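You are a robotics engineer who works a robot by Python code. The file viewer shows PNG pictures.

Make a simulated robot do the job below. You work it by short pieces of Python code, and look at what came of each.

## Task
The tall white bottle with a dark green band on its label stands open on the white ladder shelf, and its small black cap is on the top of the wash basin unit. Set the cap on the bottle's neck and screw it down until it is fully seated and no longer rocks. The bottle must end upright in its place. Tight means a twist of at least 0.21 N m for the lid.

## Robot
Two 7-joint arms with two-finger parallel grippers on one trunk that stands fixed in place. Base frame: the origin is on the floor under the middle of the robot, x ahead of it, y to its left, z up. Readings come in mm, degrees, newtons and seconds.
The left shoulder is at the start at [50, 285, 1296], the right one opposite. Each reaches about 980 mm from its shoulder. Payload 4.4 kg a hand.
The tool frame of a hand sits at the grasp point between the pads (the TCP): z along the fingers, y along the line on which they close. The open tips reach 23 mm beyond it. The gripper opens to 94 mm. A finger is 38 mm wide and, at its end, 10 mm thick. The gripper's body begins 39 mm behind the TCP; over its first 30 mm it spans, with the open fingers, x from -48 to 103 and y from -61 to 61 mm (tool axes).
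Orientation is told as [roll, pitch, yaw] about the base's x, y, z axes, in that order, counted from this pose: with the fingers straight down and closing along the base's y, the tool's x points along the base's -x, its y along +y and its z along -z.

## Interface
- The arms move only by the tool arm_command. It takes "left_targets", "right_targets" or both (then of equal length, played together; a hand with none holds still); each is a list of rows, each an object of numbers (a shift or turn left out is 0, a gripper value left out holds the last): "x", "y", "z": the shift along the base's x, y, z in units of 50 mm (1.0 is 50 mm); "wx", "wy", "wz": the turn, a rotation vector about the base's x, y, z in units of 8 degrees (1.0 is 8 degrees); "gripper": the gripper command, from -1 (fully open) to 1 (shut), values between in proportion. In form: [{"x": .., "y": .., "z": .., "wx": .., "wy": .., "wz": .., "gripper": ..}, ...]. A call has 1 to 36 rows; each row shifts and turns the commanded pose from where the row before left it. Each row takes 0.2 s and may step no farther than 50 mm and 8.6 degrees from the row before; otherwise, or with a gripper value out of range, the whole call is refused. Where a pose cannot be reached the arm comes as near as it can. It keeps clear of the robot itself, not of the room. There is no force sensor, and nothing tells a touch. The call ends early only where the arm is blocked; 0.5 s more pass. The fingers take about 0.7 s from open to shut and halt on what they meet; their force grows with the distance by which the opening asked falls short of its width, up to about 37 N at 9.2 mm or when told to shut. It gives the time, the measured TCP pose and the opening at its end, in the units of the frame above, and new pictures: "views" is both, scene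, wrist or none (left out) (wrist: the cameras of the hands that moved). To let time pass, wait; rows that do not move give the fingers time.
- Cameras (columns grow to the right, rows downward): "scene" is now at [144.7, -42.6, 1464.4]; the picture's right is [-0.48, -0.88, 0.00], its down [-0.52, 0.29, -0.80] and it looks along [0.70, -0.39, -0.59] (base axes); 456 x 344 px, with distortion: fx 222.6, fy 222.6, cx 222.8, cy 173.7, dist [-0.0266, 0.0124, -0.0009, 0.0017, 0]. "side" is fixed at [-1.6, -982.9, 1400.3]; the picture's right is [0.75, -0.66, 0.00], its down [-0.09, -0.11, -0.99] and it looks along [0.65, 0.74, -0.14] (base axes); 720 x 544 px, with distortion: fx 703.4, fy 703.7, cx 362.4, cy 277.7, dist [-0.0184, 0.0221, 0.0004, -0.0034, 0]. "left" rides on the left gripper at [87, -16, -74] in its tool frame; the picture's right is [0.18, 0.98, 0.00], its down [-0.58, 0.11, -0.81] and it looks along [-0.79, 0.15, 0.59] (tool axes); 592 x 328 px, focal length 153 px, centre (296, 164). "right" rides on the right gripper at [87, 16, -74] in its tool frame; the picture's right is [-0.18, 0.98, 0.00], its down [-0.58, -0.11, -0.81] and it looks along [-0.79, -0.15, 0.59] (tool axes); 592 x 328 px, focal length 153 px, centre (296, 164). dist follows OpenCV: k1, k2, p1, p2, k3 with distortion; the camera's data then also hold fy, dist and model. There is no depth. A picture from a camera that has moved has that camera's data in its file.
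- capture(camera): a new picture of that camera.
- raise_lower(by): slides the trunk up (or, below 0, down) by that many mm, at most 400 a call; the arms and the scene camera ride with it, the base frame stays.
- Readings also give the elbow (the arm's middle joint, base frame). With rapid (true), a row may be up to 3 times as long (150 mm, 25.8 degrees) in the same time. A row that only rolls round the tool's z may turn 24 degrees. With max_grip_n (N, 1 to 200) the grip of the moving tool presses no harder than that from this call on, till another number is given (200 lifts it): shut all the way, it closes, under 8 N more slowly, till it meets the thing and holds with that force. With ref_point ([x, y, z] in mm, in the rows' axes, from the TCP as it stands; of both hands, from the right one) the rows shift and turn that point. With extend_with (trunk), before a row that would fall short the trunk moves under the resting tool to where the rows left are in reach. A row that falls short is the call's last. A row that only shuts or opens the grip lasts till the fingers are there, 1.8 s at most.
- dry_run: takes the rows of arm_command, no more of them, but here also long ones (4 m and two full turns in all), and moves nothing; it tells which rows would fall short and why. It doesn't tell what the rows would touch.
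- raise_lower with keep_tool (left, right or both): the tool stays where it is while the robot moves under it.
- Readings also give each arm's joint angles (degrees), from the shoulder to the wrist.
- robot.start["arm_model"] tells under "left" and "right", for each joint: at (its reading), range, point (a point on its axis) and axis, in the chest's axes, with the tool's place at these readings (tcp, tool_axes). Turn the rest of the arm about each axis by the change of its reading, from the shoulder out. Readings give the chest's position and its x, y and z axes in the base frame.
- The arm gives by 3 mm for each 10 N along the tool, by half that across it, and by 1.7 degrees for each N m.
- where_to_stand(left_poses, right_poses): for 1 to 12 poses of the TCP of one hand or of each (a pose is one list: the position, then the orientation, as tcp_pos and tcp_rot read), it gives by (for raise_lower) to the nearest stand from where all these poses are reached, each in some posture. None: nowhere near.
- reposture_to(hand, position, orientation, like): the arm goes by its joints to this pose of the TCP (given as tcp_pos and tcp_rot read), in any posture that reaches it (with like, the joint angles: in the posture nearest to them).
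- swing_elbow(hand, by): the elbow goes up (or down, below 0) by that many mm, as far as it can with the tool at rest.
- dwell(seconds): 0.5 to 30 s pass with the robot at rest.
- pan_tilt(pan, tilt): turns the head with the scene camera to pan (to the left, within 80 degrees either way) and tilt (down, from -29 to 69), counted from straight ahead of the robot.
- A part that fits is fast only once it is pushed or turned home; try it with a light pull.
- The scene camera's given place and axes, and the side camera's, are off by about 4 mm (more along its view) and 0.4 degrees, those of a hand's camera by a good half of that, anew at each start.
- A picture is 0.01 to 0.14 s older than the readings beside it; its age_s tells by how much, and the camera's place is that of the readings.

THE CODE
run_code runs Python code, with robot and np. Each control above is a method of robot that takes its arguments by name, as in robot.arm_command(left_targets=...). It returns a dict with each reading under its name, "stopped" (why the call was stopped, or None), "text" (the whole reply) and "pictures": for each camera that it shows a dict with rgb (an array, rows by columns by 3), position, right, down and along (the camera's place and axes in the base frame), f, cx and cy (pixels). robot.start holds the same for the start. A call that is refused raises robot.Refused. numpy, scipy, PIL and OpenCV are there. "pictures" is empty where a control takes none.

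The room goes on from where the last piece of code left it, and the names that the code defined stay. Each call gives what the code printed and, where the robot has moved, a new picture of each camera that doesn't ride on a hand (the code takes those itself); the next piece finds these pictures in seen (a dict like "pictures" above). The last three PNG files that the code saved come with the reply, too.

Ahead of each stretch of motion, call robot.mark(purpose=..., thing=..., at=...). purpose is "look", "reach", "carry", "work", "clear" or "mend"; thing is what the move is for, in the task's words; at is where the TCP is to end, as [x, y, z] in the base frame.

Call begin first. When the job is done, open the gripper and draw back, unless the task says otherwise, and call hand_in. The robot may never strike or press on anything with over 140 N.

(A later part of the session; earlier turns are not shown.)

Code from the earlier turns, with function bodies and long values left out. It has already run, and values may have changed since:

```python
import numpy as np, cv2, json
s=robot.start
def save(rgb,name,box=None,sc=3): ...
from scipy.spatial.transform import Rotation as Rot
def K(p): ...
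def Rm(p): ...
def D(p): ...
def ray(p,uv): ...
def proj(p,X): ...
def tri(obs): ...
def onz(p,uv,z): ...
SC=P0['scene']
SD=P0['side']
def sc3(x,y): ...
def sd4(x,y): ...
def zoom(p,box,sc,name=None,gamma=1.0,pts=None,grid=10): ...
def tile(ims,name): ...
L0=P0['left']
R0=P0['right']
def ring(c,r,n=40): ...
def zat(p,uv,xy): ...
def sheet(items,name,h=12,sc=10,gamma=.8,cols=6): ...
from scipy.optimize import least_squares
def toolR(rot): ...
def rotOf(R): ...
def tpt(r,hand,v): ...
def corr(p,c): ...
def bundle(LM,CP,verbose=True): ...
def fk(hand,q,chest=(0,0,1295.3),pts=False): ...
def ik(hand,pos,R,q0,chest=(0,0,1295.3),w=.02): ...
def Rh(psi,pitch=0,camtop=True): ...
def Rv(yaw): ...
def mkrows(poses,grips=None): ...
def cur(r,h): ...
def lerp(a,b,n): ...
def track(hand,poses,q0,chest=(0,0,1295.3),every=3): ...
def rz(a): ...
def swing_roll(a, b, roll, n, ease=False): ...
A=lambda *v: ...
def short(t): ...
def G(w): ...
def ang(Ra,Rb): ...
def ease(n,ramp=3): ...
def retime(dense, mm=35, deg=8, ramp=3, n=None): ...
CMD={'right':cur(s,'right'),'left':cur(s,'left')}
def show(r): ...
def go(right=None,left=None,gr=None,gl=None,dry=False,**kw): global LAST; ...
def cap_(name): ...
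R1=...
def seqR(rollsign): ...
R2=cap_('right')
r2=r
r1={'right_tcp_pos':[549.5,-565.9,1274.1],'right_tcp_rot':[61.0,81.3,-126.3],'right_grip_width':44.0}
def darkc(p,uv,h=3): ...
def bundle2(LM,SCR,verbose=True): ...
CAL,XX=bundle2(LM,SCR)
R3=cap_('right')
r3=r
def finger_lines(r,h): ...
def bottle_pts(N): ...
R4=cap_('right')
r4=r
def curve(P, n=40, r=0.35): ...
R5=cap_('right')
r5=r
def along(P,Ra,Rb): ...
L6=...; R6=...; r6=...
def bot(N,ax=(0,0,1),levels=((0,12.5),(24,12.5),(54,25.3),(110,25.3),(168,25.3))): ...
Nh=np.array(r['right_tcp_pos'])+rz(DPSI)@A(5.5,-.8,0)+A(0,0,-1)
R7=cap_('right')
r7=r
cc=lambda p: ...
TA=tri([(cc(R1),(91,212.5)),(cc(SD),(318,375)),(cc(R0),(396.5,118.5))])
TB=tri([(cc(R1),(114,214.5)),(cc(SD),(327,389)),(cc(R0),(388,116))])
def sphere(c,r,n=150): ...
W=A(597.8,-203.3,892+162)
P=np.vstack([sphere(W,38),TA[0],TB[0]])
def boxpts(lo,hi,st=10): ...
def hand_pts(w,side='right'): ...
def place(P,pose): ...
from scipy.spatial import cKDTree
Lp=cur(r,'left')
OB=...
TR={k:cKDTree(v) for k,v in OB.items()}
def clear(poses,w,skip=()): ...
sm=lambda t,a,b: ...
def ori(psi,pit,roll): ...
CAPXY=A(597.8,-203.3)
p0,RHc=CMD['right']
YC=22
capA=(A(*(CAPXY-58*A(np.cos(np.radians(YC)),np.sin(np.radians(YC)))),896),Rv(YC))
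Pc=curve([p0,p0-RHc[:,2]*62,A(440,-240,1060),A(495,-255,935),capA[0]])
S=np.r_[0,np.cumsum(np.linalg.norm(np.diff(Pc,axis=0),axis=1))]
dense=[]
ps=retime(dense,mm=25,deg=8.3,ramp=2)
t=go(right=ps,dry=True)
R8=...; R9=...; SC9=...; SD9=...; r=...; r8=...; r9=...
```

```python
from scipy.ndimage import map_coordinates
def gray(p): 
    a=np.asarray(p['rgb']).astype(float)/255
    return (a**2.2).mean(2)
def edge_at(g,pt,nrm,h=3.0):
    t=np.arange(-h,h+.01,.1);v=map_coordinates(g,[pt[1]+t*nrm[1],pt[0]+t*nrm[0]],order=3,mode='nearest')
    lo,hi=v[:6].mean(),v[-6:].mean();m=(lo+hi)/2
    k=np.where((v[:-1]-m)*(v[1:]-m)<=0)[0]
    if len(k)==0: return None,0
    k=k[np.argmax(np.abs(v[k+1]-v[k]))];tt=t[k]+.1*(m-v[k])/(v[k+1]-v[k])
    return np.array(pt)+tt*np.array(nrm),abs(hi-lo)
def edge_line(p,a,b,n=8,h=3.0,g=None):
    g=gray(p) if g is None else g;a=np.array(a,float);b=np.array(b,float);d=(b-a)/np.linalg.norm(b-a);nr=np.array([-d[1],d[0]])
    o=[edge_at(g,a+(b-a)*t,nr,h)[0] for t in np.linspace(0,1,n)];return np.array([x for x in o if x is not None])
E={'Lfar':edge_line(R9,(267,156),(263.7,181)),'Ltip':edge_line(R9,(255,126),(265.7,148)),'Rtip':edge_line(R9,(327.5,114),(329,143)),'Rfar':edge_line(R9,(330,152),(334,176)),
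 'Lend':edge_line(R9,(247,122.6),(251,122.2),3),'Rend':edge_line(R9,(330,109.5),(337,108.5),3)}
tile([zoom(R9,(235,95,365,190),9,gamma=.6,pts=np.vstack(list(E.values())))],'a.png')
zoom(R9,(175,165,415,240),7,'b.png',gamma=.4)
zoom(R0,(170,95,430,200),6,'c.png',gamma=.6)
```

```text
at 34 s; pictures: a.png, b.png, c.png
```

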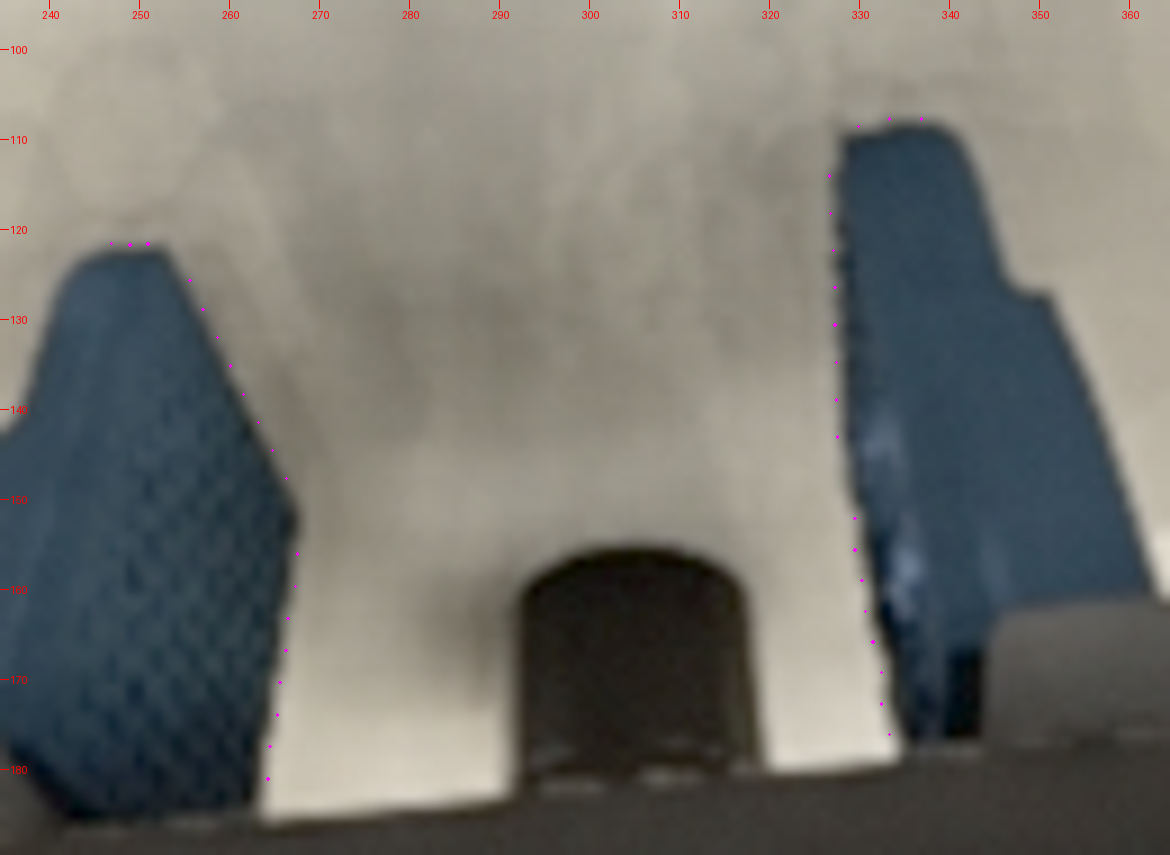

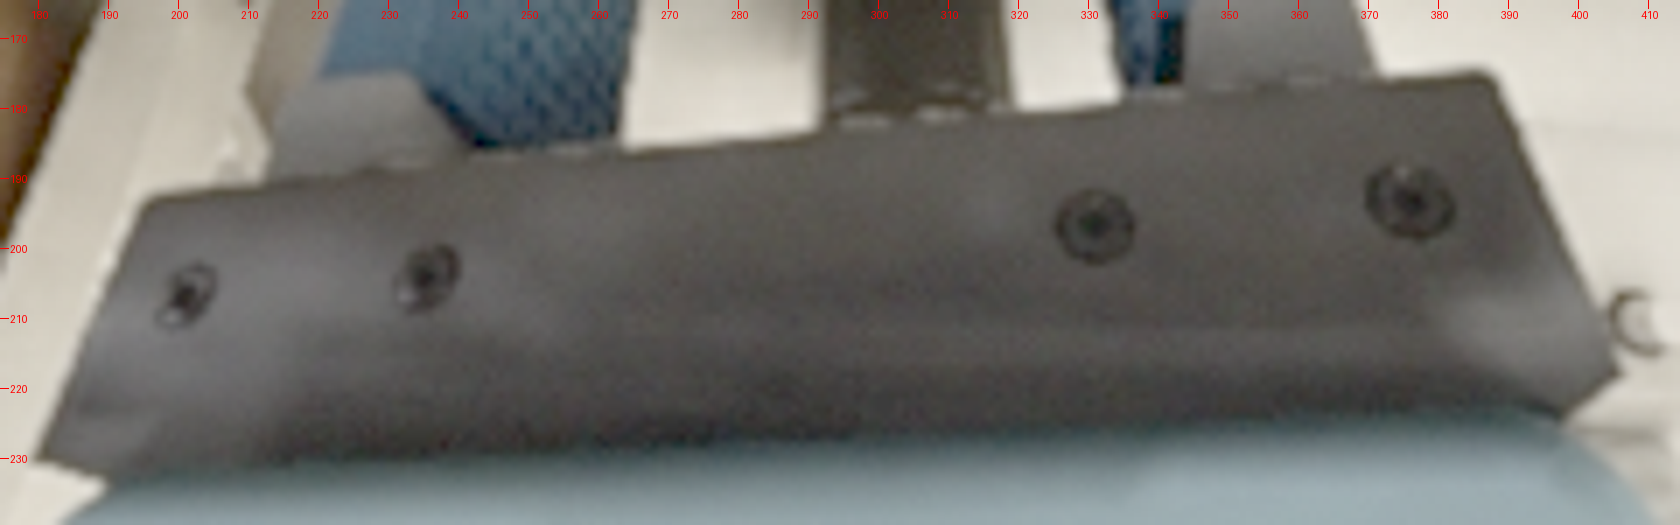

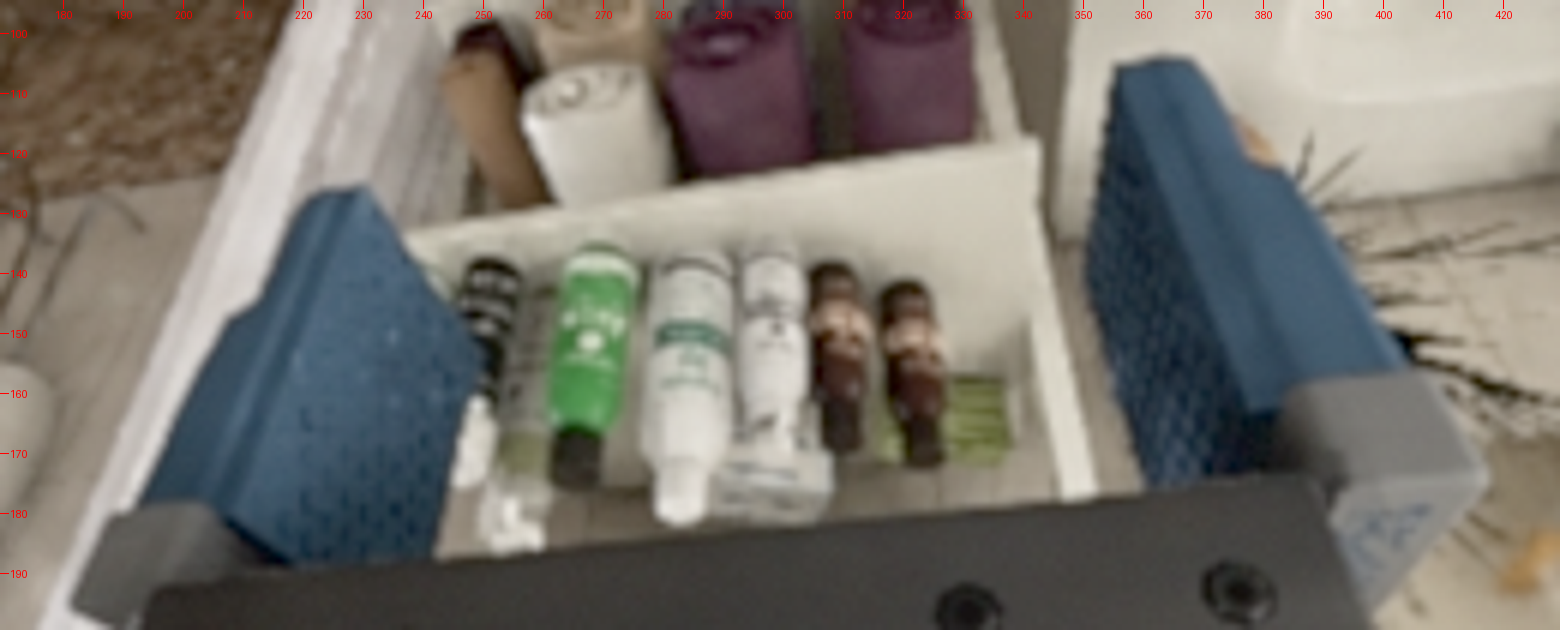

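```python
def gray(p): return np.asarray(p['rgb']).astype(float).mean(2)/255
obsR=[(R0,s),(R1,r1),(R2,r2),(R3,r3),(R4,r4),(R5,r5),(R6,r6),(R7,r7),(R8,r8),(R9,r9)]
TT=[];RR=[]
for p,rr in obsR:
    t,R=cur(rr,'right');TT.append(R.T@(np.array(p['position'])-t));RR.append(Rm(p)@R)
print(np.round(TT,1));camT=np.mean(TT,0);camR=Rot.from_matrix(np.array([np.linalg.svd(m)[0]@np.linalg.svd(m)[2] for m in RR])).mean().as_matrix();print(camT,camR.round(4))
TC={'position':camT,'right':camR[0],'down':camR[1],'along':camR[2],'f':153.1,'cx':296.,'cy':164.,'name':'right'}
COR=[(93.9,1,-1,(229.3,125.7)),(93.9,-1,-1,(249,154)),(93.9,1,1,(355.5,105.5)),(93.9,-1,1,(350.6,141)),
(55.8,1,-1,(253,122.2)),(55.8,-1,-1,(267.5,151.5)),(55.8,1,1,(327.7,109.5)),(55.8,-1,1,(328.3,144.5)),(44,1,-1,(260,120.7)),(44,1,1,(319.3,110.7))]
FAR=[(93.9,-1,(242,188)),(93.9,1,(360,176)),(55.8,-1,(263.3,185)),(55.8,1,(334.5,178))]
BS=[(-1,0,(201,206.6)),(-1,1,(235.3,204.2)),(1,1,(331,196.8)),(1,0,(375.9,193.4))]
def fcal(x,out=False):
    c=corr(TC,x[:6]);hw,zt,dl=x[6:9];res=[(x[:6]-np.r_[0,0,0,CAL['right'][3:]])/A(2,2,2.5,.15,.15,.15),[(hw-19)/.4,(zt-21.5)/1,dl/.3,(x[9]-28)/1]]
    e=[proj(c,(sx*hw,sy*(w/2+dl),zt))[0]-uv for w,sx,sy,uv in COR]
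    for w,sy,uv in FAR:
        a_,b_=proj(c,[(-hw,sy*(w/2+dl),zt),(-hw,sy*(w/2+dl),-20)]);d=(b_-a_)/np.linalg.norm(b_-a_);e.append([d[0]*(uv[1]-a_[1])-d[1]*(uv[0]-a_[0])])
    e+=[proj(c,(x[9],sy*x[11+k],x[10]))[0]-uv for sy,k,uv in BS]
    if out: return [np.round(v,1).tolist() for v in e]
    return np.concatenate(res+[np.array(v)/.4 for v in e])
o=least_squares(fcal,np.r_[np.zeros(6),19,21,0,28,-48,40,22]);print(o.x.round(2),fcal(o.x,True))
print(np.sqrt(np.diag(np.linalg.inv(o.jac.T@o.jac))).round(2))
CALR=o.x[:6].copy();print(CAL['right'].round(2))
```

```text
[[ 88.8  15.3 -73.9]
 [ 86.8  16.3 -74.7]
 [ 85.   15.9 -75.5]
 [ 87.2  15.7 -73.8]
 [ 87.1  15.8 -73.8]
 [ 85.3  16.1 -74.2]
 [ 86.4  16.4 -75.3]
 [ 86.7  15.4 -74.4]
 [ 86.8  15.3 -74.3]
 [ 87.5  17.1 -74. ]]
[ 86.75659078  15.93055373 -74.40178589] [[-1.834e-01  9.830e-01  5.000e-04]
 [-5.809e-01 -1.080e-01 -8.068e-01]
 [-7.930e-01 -1.482e-01  5.909e-01]]
[  1.63  -0.51   0.2    0.2   -0.28  -0.16  18.03  21.38   0.45  26.36
 -47.9   38.47  21.15] [[0.4, -0.4], [0.3, 0.3], [0.0, -0.2], [-0.3, 0.4], [-0.3, -0.5], [0.5, 0.4], [0.0, 0.3], [0.1, -0.3], [-0.0, -0.2], [0.1, 0.4], [-0.4], [0.5], [0.3], [-0.2], [-0.2, 0.3], [-0.0, -0.0], [-0.0, -0.1], [-0.2, -0.2]]
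[0.28 0.79 0.86 0.14 0.12 0.08 0.15 0.91 0.2  0.55 0.99 0.42 0.26]
[ 2.07 -0.15 -2.97  0.11 -0.18 -0.1 ]
at 34 s; pictures: none, as the robot has not moved
```

```python
TCc=corr(TC,CALR)
def wcam(rr,p=None,h='right'):
    t,R=cur(rr,h);q=dict(TCc);q['position']=t+R@TCc['position']
    for k in('right','down','along'): q[k]=R@TCc[k]
    if p is not None: q['rgb']=p['rgb']
    return q
def cyl_pts(c,rad,z0,z1,ax=None,n=120):
    return np.vstack([ring((c[0],c[1],z0),rad,n),ring((c[0],c[1],z1),rad,n)])
def hull_dist(P2,pts):
    h=cv2.convexHull(P2.astype(np.float32))[:,0,:].astype(float);a_=h;b_=np.roll(h,-1,0);d=b_-a_;L=np.linalg.norm(d,axis=1);ok=L>1e-4;a_,d,L=a_[ok],d[ok],L[ok]
    nrm=np.c_[d[:,1],-d[:,0]]/L[:,None]
    if np.mean(((h.mean(0)-a_)*nrm).sum(1))>0: nrm=-nrm
    return np.max(np.einsum('pij,ij->pi',pts[:,None,:]-a_[None],nrm),axis=1)
def radial_edges(p,c,rad,angs,h=3.0):
    g=gray(p);o=[]
    for a_ in np.radians(angs):
        n_=np.array([np.cos(a_),np.sin(a_)]);e,_=edge_at(g,np.array(c)+n_*np.array(rad),n_,h)
        if e is not None:o.append(e)
    return np.array(o)
E9=np.vstack([edge_line(R9,(292,163),(291.5,178),6),edge_line(R9,(317.5,162),(319.3,176),6),radial_edges(R9,(305,162),(12.5,7),np.arange(-150,-29,15))])
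ESD=np.vstack([edge_line(SD,(306.8,526),(306.8,541),6),edge_line(SD,(328.6,526),(328.6,541),6),radial_edges(SD,(317.7,523.5),(11,5),np.arange(-150,-29,20))])
ESC=radial_edges(SC,(194.7,231.3),(5,6.8),np.arange(0,360,20),2.5)
EL0=radial_edges(L0,(227.3,30.7),(6.5,8),np.arange(0,360,20),2.5)
def fitcap(views,x0=(598,-203,861.6,890,16.2),prior=(861.6,2.0)):
    def f(x): return np.concatenate([hull_dist(proj(c,cyl_pts(x[:2],x[4],x[2],x[3])+x[5+3*i:8+3*i]),e)/.3 for i,(c,e,sg) in enumerate(views)]+[x[5+3*i:8+3*i]/v[2] for i,v in enumerate(views)]+[[(x[2]-prior[0])/prior[1]]])
    o=least_squares(f,np.r_[x0,np.zeros(3*len(views))],diff_step=None,x_scale=1,jac=lambda x:np.array([(f(x+d)-f(x-d))/.1 for d in np.eye(len(x))*.05]).T)
    print(o.x.round(1),np.sqrt(np.diag(np.linalg.inv(o.jac.T@o.jac)))[:5].round(1),'rms',np.sqrt(np.mean(o.fun**2)).round(2));return o.x
V=[(wcam(r9),E9,.5),(cc(SD),ESD,1.5),(cc(SC),ESC,2),(cc(L0),EL0,2.5)]
xc=fitcap(V)
tile([zoom(R9,(275,140,335,190),10,gamma=.5,pts=np.vstack([E9,proj(wcam(r9),cyl_pts(xc[:2],xc[4],xc[2],xc[3],n=24))]))],'a.png')
```

```text
[ 6.013e+02 -2.005e+02  8.600e+02  8.888e+02  1.630e+01  3.000e-01
  2.000e-01 -1.000e-01 -1.500e+00  4.000e-01  1.000e-01 -1.400e+00
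 -2.300e+00 -6.000e-01 -2.100e+00 -2.900e+00  5.000e-01] [1.1 0.6 0.9 1.2 0.1] rms 0.5
at 34 s; pictures: a.png
```

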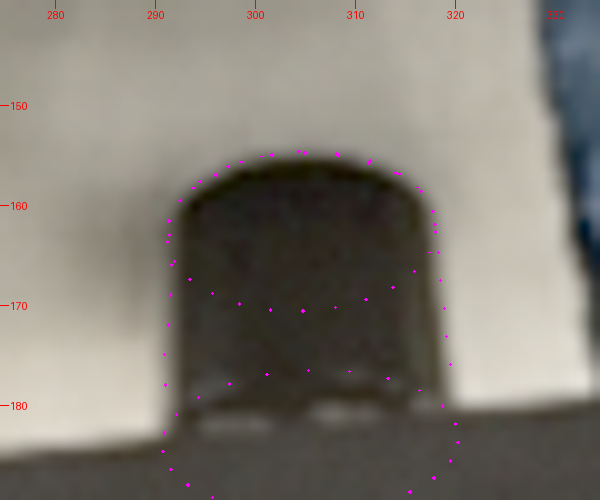

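```python
np.set_printoptions(suppress=True,linewidth=160)
tg=(A(601.3,-200.6,890),Rv(YC))
ps=retime([CMD['right'],tg],mm=16,ramp=2)
r=go(right=ps,gr=[G(w) for w in np.linspace(56,46,len(ps))])
R10=cap_('right');SD10=cap_('side');r10=r
zoom(R10,(245,95,350,190),10,'a.png',gamma=.45,pts=proj(wcam(r10),np.vstack([cyl_pts(xc[:2],xc[4],xc[2],xc[3],n=36),finger_lines(r,'right')])))
```

```text
t 35.8 stopped None
left [ 493.3  -95.8 1010.8] [-73.7, -89.8, -18.3] w 48.7 err [-0.1 -0.2 -1.2] [ 0.06  0.19 -0.  ] q [68.0, 23.5, -103.1, 96.8, -149.3, -21.8, -146.3] elb [413.1, 433.9, 1141.8]
right [ 600.8 -201.3  889. ] [-0.1, 0.3, 21.9] w 51.0 err [-0.5 -0.7 -1. ] [-0.2   0.24 -0.1 ] q [61.3, 35.4, -83.0, 90.0, -113.3, 80.4, -146.8] elb [359.4, -512.4, 1128.0]
chest [-0.2, 0.3, 1294.9]
at 36 s; pictures: scene, side, a.png
```

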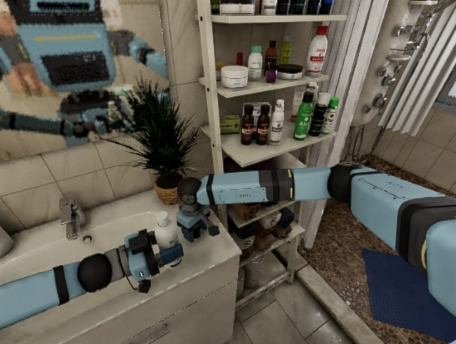

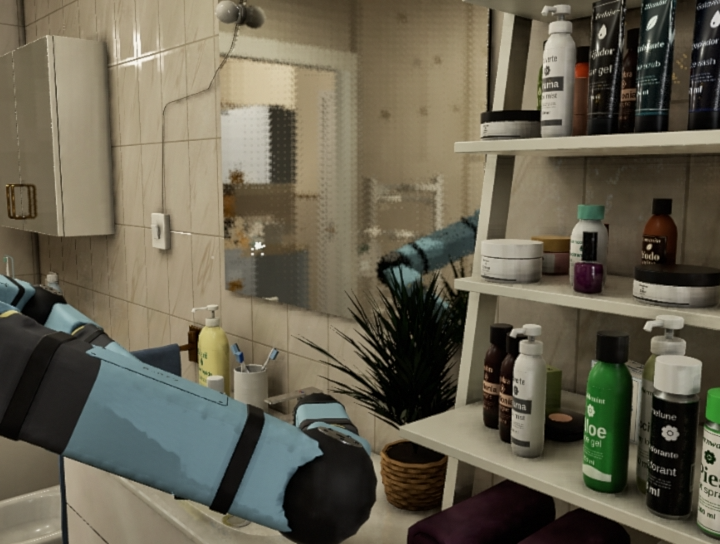

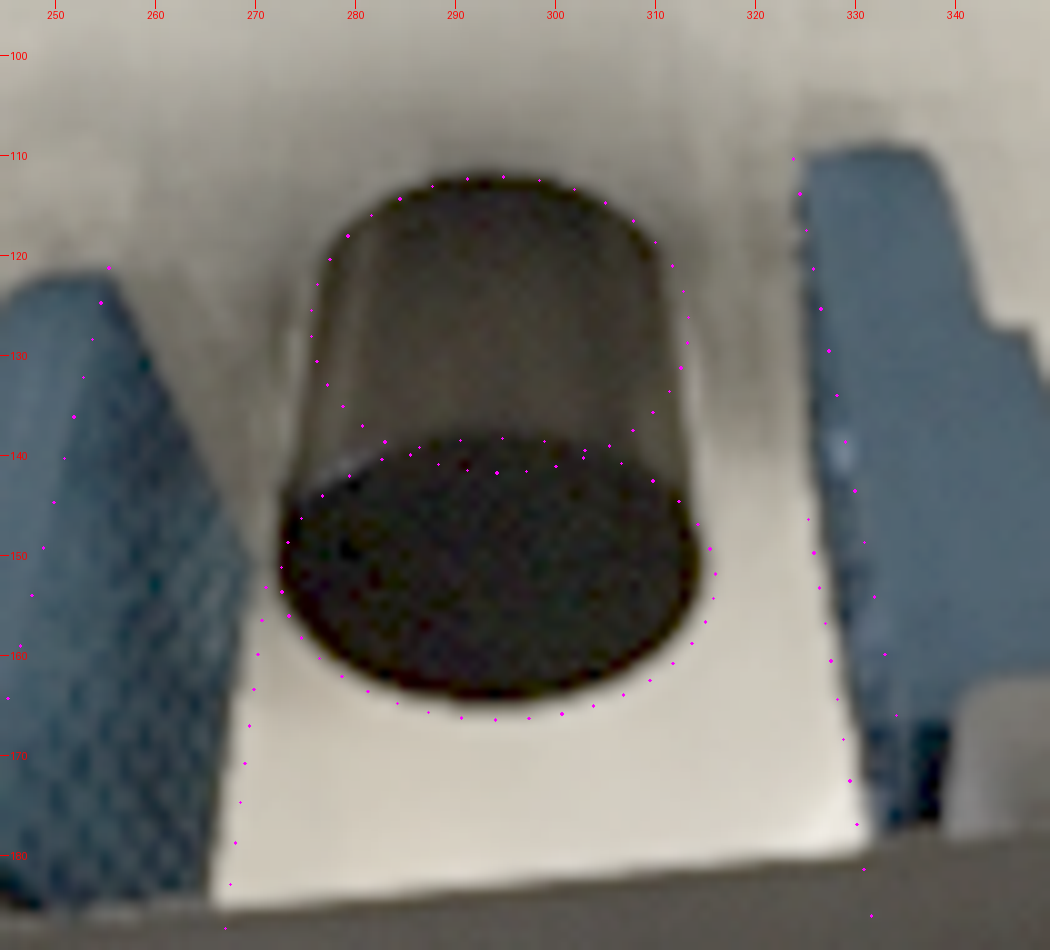

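```python
E10=np.vstack([edge_line(R10,(276.5,124),(273.7,141),6),edge_line(R10,(311.3,123),(313.7,142),6),radial_edges(R10,(293.7,125),(18,13.5),np.arange(-155,-24,13)),radial_edges(R10,(293.5,151),(21.3,13.8),np.arange(5,176,14))])
V2=[(wcam(r10),E10,.3)]+V
xc2=fitcap(V2,x0=xc[:5])
xc3=fitcap(V2[:2],x0=xc[:5],prior=(860.5,3))
t,R=cur(r10,'right')
for x in(xc2,xc3): print('cap in tool',R.T@(A(x[0],x[1],x[3])+x[5:8]-t),'h',x[3]-x[2])
zoom(R10,(260,100,330,175),10,'a.png',gamma=.45,pts=np.vstack([proj(wcam(r10),cyl_pts(xc2[:2],xc2[4],xc2[2],xc2[3],n=36)+xc2[5:8])]))
```

```text
[ 602.2 -200.7  858.   887.9   16.2    0.    -0.2   -0.4    0.4    0.7    0.9   -2.1    1.     0.9   -1.2   -2.4   -0.6   -2.7   -3.     0.6] [0.6 0.3 0.7 0.5 0.1] rms 0.77
[ 600.3 -201.1  859.9  889.5   15.7    0.    -0.1   -0.2   -0.1    0.4    0.7] [1.2 0.4 1.3 0.9 0.2] rms 0.84
cap in tool [-1.49467593 -0.15358915  1.46391667] h 29.962897871532732
cap in tool [ 0.42462962  0.2301662  -0.2438117 ] h 29.53597460285107
at 36 s; pictures: a.png
```

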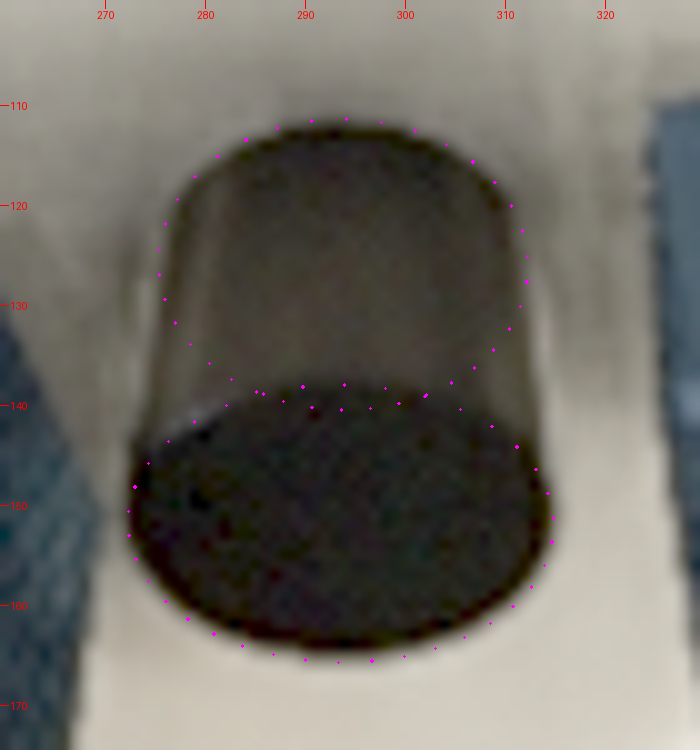

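```python
r=go(right=[CMD['right']]*2,gr=[1.0,1.0],max_grip_n=20)
R11=cap_('right');r11=r
p0=CMD['right'][0];u=A(np.cos(np.radians(YC)),np.sin(np.radians(YC)),0)
NK=A(493.6,-95.3,1109.5)
YS=62
Pc=curve([p0,p0+A(0,0,5)-u*3,p0-u*70+A(0,0,8),A(485,-215,1010),A(470,-190,1165),NK+A(0,0,48)])
dense=along(Pc,CMD['right'][1],Rv(YS))
ps=retime(dense,mm=26,ramp=3);print(len(ps),clear(ps,32))
cp=np.vstack([ring((0,0,30),16.3),ring((0,0,0),16.3)]);print([round(TR['bottle'].query(place(cp,p))[0].min()) for p in ps]);print([p[0].round().tolist() for p in ps[:6]])
track('right',ps,r['right_joint angles'],every=4);print(go(right=ps,dry=True))
tile([zoom(R11,(250,100,340,185),9,gamma=.45),zoom(SD9,(195,365,240,410),10,gamma=.8,pts=proj(cc(SD9),bot(NK))),zoom(SC9,(145,203,190,248),10,gamma=.8,pts=proj(cc(SC9),bot(NK)))],'a.png')
```

```text
t 37.2 stopped None
left [ 493.2  -95.9 1010.8] [-74.1, -89.9, -18.0] w 48.7 err [-0.2 -0.3 -1.2] [ 0.03  0.1  -0.1 ] q [68.0, 23.5, -103.1, 96.8, -149.3, -21.8, -146.3] elb [413.1, 433.9, 1141.8]
right [ 601.1 -201.6  888.6] [-0.1, 0.3, 21.9] w 33.4 err [-0.2 -1.  -1.4] [-0.2   0.24 -0.1 ] q [61.3, 35.4, -83.0, 89.9, -113.2, 80.4, -146.9] elb [360.8, -511.2, 1125.7]
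chest [-0.2, 0.3, 1294.9]
20 {'bottle': (27, 19), 'Lhand': (44, 4), 'leaves': (13, 0), 'shelf': (79, 2), 'basin': (11, 0)}
[116, 111, 106, 100, 92, 87, 84, 81, 78, 75, 71, 68, 67, 66, 56, 38, 22, 19, 18, 17]
[[598.0, -202.0, 893.0], [587.0, -206.0, 895.0], [569.0, -214.0, 896.0], [547.0, -221.0, 904.0], [530.0, -223.0, 921.0], [517.0, -222.0, 942.0]]
0 [ 598. -202.  893.] [  61.   36.  -83.   91. -113.   80. -147.] 0.0 elb [ 360. -515. 1129.]
4 [ 530. -223.  921.] [  61.   44.  -84.  106. -114.   82. -148.] 0.0 elb [ 328. -563. 1146.]
8 [ 491. -214. 1010.] [  67.   47.  -81.  117. -107.   90. -151.] 0.0 elb [ 328. -580. 1182.]
12 [ 476. -199. 1106.] [  75.   46.  -77.  122.  -98.   97. -155.] 0.0 elb [ 346. -574. 1221.]
16 [ 485. -131. 1160.] [  81.   36.  -75.  117.  -93.  102. -158.] 0.0 elb [ 399. -514. 1242.]
19 [ 494.  -95. 1158.] [  81.   30.  -76.  114.  -94.  101. -160.] 0.0 elb [ 418. -481. 1241.]
every row is in reach
at 37 s; pictures: scene, side, a.png
```

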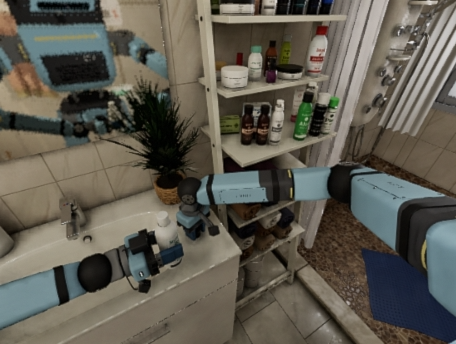

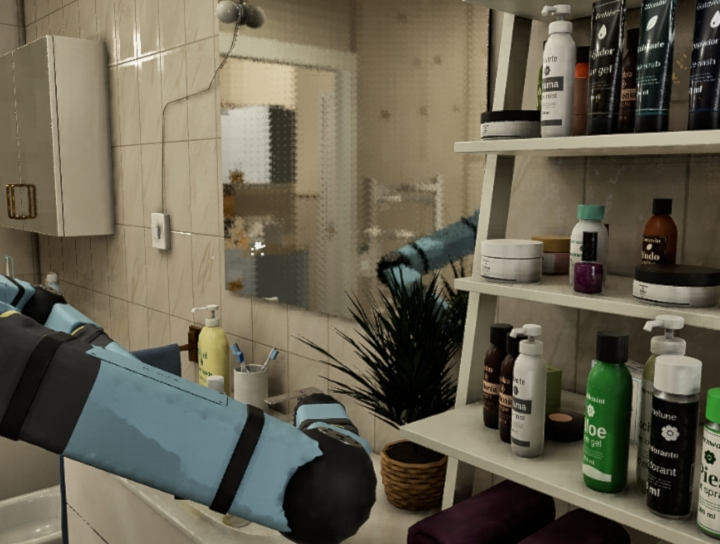

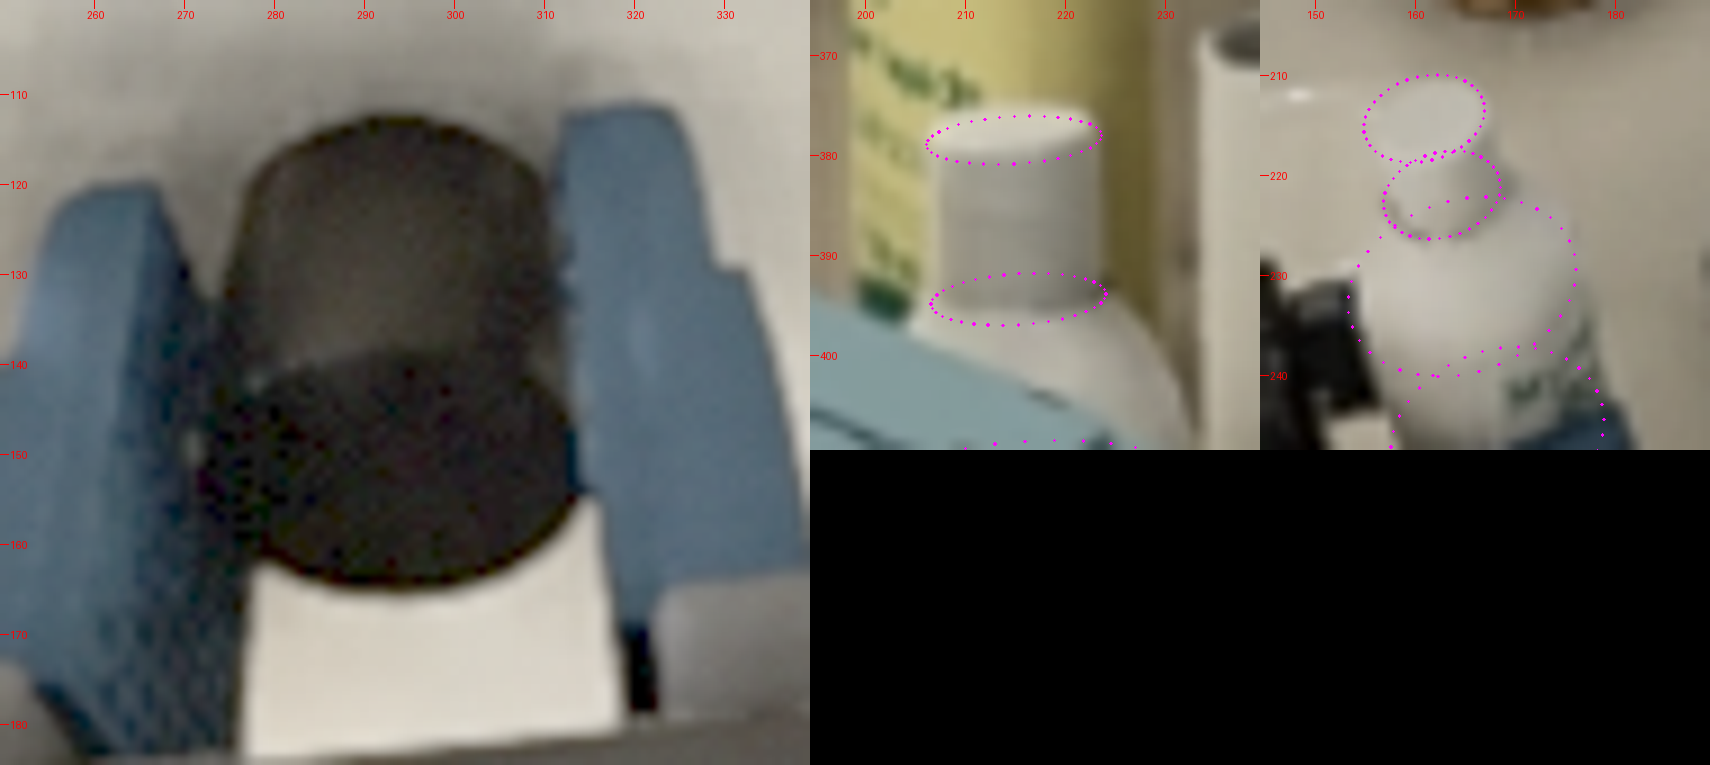

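```python
robot.mark(purpose='carry',thing='small black cap',at=[494,-95,1120])
r=go(right=[CMD['right']]+ps)
if 'out of reach' in r['text']: print(r['text'])
R12=cap_('right');SD12=cap_('side');SC12=cap_('scene');r12=r
NK=A(493.6,-95.3,1110.5)
def cap_world(rr,off=(-.5,0,.5)): 
    return place(np.vstack([ring(A(*off),16,36),ring(A(*off)+A(0,0,29.7),16,36)]),cur(rr,'right'))
P=np.vstack([bot(NK),cap_world(r)])
tile([zoom(R12,(250,50,340,185),7,gamma=.6,pts=proj(wcam(r),P)),zoom(SD12,(180,320,250,420),7,gamma=.8,pts=proj(cc(SD12),P)),zoom(SC12,(135,180,190,250),10,gamma=.7,pts=proj(cc(SC12),P))],'a.png')
```

```text
t 41.9 stopped None
left [ 493.3  -95.9 1010.8] [-71.1, -89.9, -20.9] w 48.7 err [-0.1 -0.3 -1.2] [0.04 0.09 0.  ] q [67.9, 23.4, -103.1, 96.6, -149.3, -22.0, -146.4] elb [414.3, 434.5, 1143.9]
right [ 493.5  -96.7 1157.1] [-0.1, 0.1, 61.7] w 0.3 err [-0.1 -1.4 -0.4] [-0.14 -0.04 -0.3 ] q [83.3, 31.0, -79.3, 113.6, -92.4, 98.9, -159.8] elb [417.1, -484.5, 1256.1]
chest [1.1, 0.8, 1296.5]
at 42 s; pictures: scene, side, a.png
```

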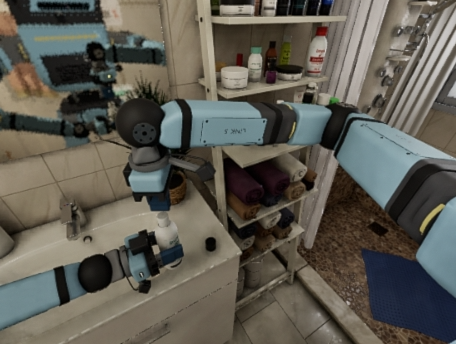

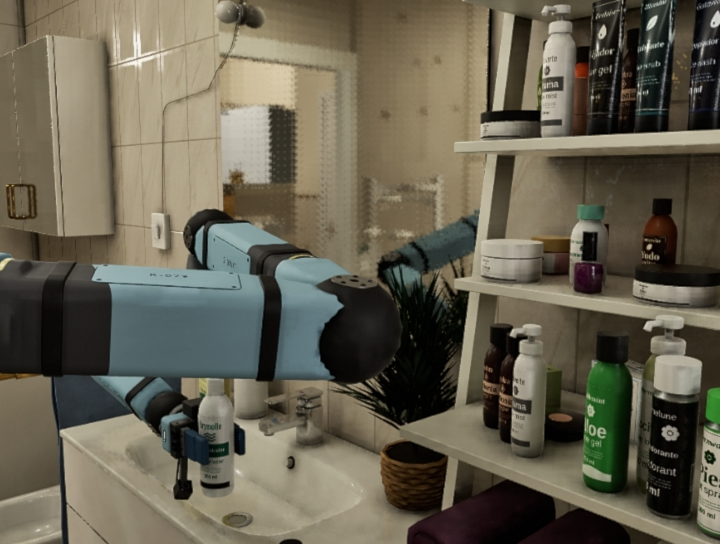

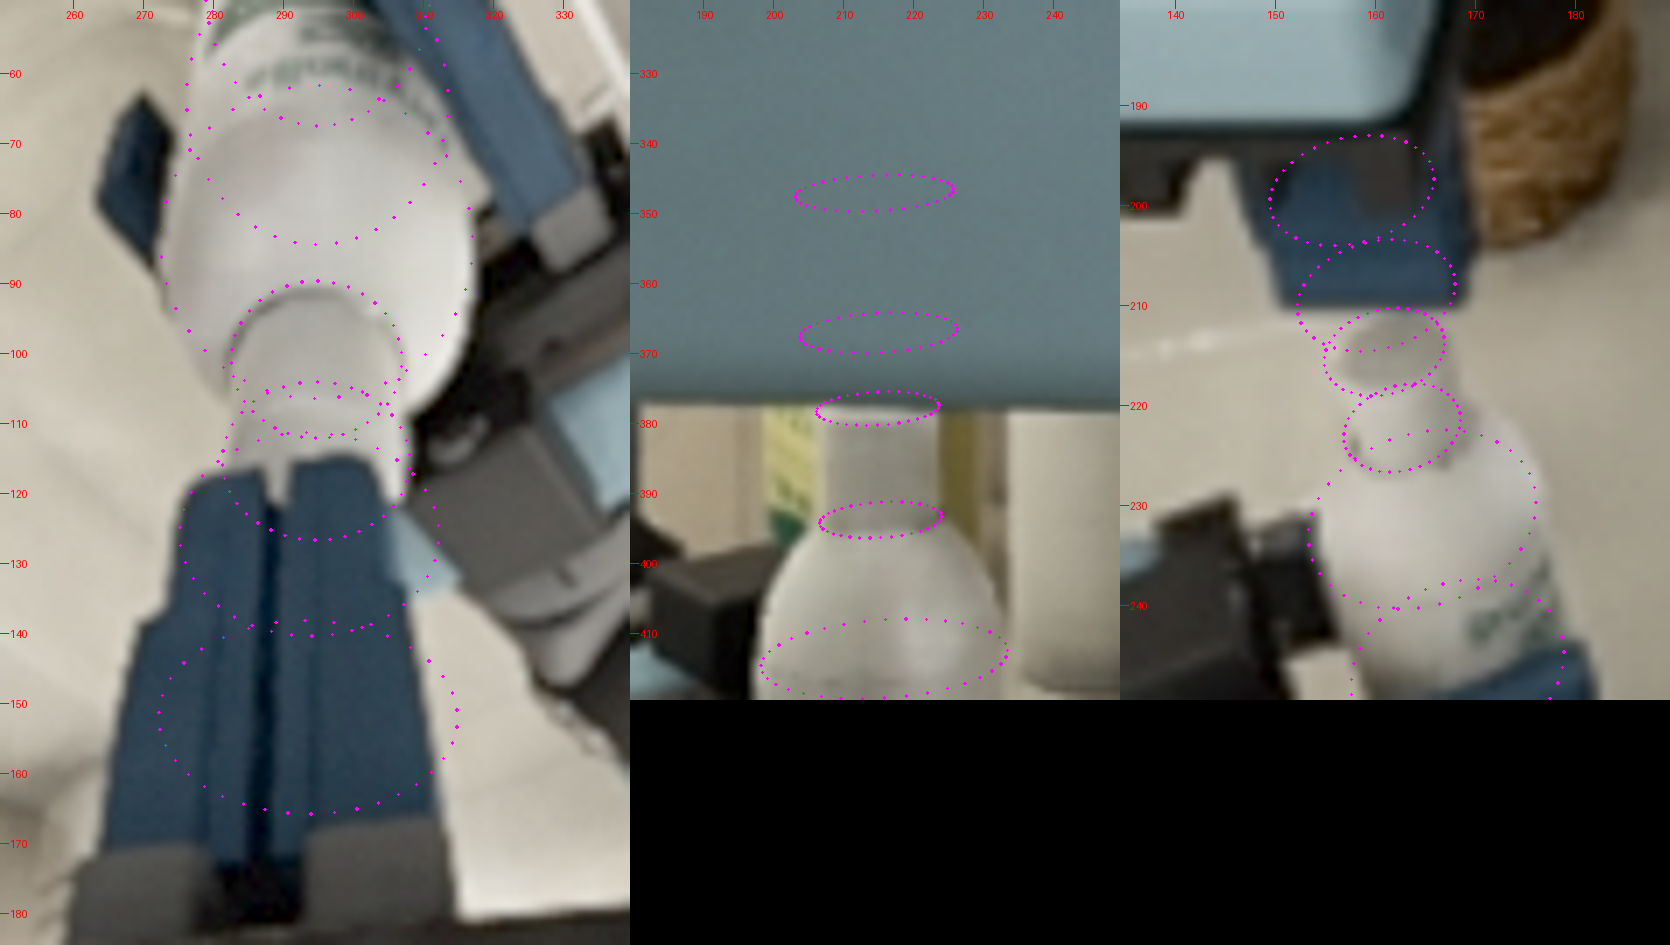

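```python
print(onz(cc(SC12),(211,241),889),tri([(cc(SC12),(211,241)),(cc(SD12),(291,544))]))
tile([zoom(SC12,(190,222,235,267),12,gamma=.5),zoom(SD12,(268,514,313,544),12,gamma=.5)],'a.png')
save(R12['rgb'],'b.png',None,2.5)
L12=cap_('left');save(L12['rgb'],'c.png',None,2)
print(r['text'])
```

```text
[ 531.7 -227.5  889. ] (array([ 531. , -227. ,  891.6]), [array([-0.1, -0.3]), array([-0.5,  0.5])])
time: 41.9
left_tcp_pos: [493.3, -95.9, 1010.8]
left_tcp_rot: [-71.1, -89.9, -20.9]
left_grip_width: 48.7
left_joint angles: [67.9, 23.4, -103.1, 96.6, -149.3, -22.0, -146.4]
left_elbow: [414.3, 434.5, 1143.9]
right_tcp_pos: [493.5, -96.7, 1157.1]
right_tcp_rot: [-0.1, 0.1, 61.7]
right_grip_width: 0.3
right_joint angles: [83.3, 31.0, -79.3, 113.6, -92.4, 98.9, -159.8]
right_elbow: [417.1, -484.5, 1256.1]
right joints allow a turn about the tool's z of: [330.0, -10.0]
trunk travel left (down, up): [-375.0, 188.0]
chest position: [1.1, 0.8, 1296.5]
chest axes: [[1.0, 0.0001, -0.0001], [-0.0001, 1.0, 0.0002], [0.0001, -0.0002, 1.0]]
head pan, tilt: [-28.8, 36.5]
at 42 s; pictures: a.png, b.png, c.png
```

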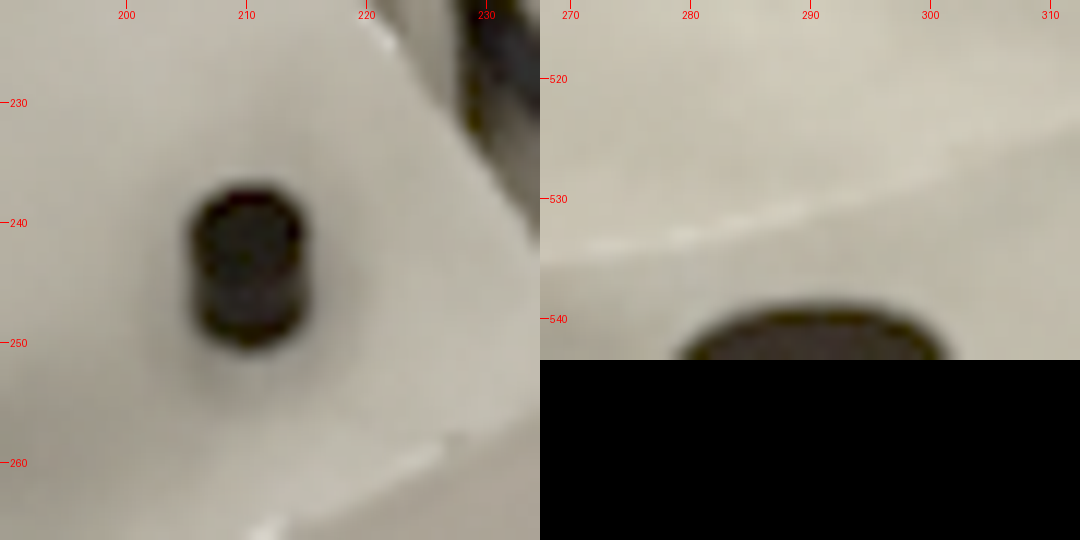

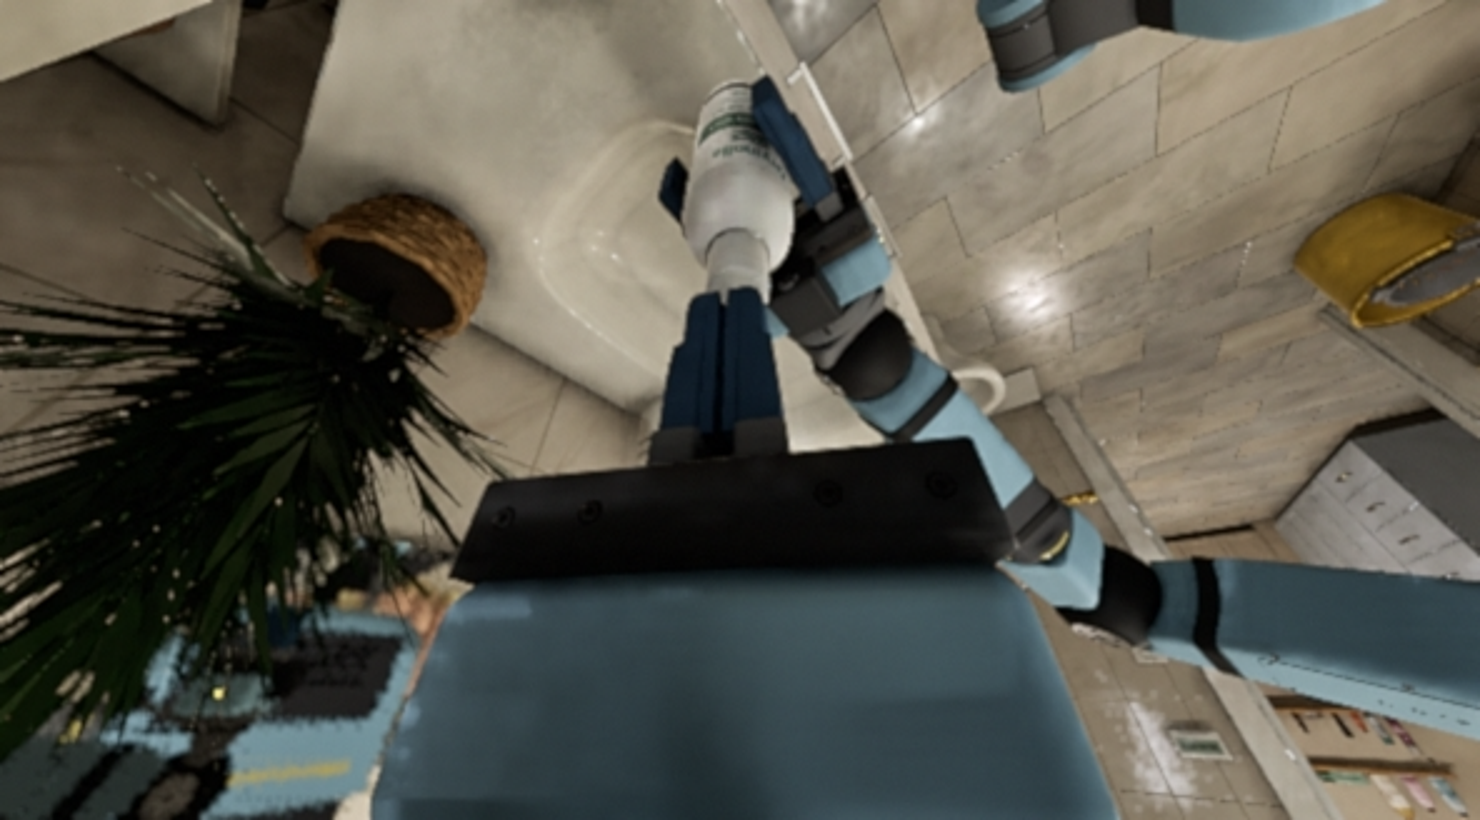

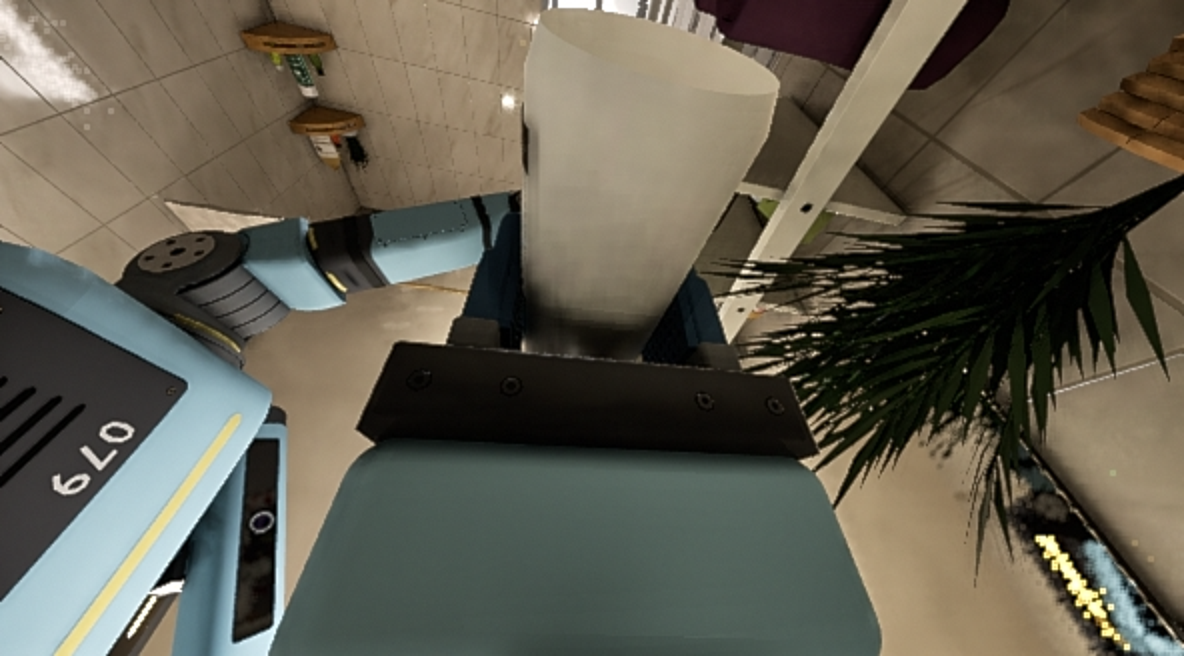

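```python
ES=radial_edges(SC12,(210.3,243.6),(5.3,7.2),np.arange(0,360,20),2.5)
def f(x): return hull_dist(proj(cc(SC12),cyl_pts(x,16.2,859,888.7)),ES)
def f0(x): return hull_dist(proj(cc(SC),cyl_pts(x,16.2,859,888.7)),ESC)
a1=least_squares(f,[532,-227],diff_step=1e-4).x;a0=least_squares(f0,[598,-203],diff_step=1e-4).x
C2=a1-a0+A(601.3,-200.9);print(a1,a0,C2)
YC=35
p0=CMD['right'][0]
Pc=curve([p0,A(475,-190,1160),A(490,-225,1010),A(C2[0],C2[1],950),A(C2[0],C2[1],922)])
ps=retime(along(Pc,CMD['right'][1],Rv(YC)),mm=32,ramp=3);print(len(ps),clear(ps[3:],56),clear(ps[:3],10))
t=go(right=ps,dry=True);print(t)
if t.startswith('every') and min(v[0] for v in clear(ps[3:],56).values())>=15:
    robot.mark(purpose='mend',thing='small black cap',at=[round(C2[0]),round(C2[1]),890])
    r=go(right=ps,gr=[None]*3+[G(50)]*(len(ps)-3),max_grip_n=200)
    R13=cap_('right');r13=r
    zoom(R13,(245,70,350,190),9,'a.png',gamma=.45,pts=proj(wcam(r13),cyl_pts(C2,16,859.5,889.2,n=36)))
```

```text
[ 533.32684425 -225.45987352] [ 599.86779634 -202.81167062] [ 534.75904791 -223.5482029 ]
14 {'bottle': (42, 0), 'Lhand': (45, 10), 'leaves': (25, 8), 'shelf': (81, 9), 'basin': (39, 10)} {'bottle': (26, 0), 'Lhand': (85, 0), 'leaves': (109, 2), 'shelf': (205, 2), 'basin': (275, 0)}
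every row is in reach
t 45.1 stopped None
left [ 493.4  -95.8 1010.8] [-72.3, -89.8, -19.8] w 48.7 err [-0.  -0.2 -1.2] [ 0.07  0.19 -0.1 ] q [68.3, 23.5, -103.0, 97.1, -149.2, -21.7, -146.2] elb [413.5, 434.1, 1142.0]
right [ 533.9 -223.4  921.2] [0.0, 0.2, 34.8] w 50.1 err [-0.9  0.1 -0.8] [-0.11  0.16 -0.2 ] q [65.2, 44.1, -88.1, 104.9, -111.3, 80.1, -152.3] elb [337.3, -563.3, 1159.1]
chest [-0.9, -0.8, 1292.0]
at 45 s; pictures: scene, side, a.png
```

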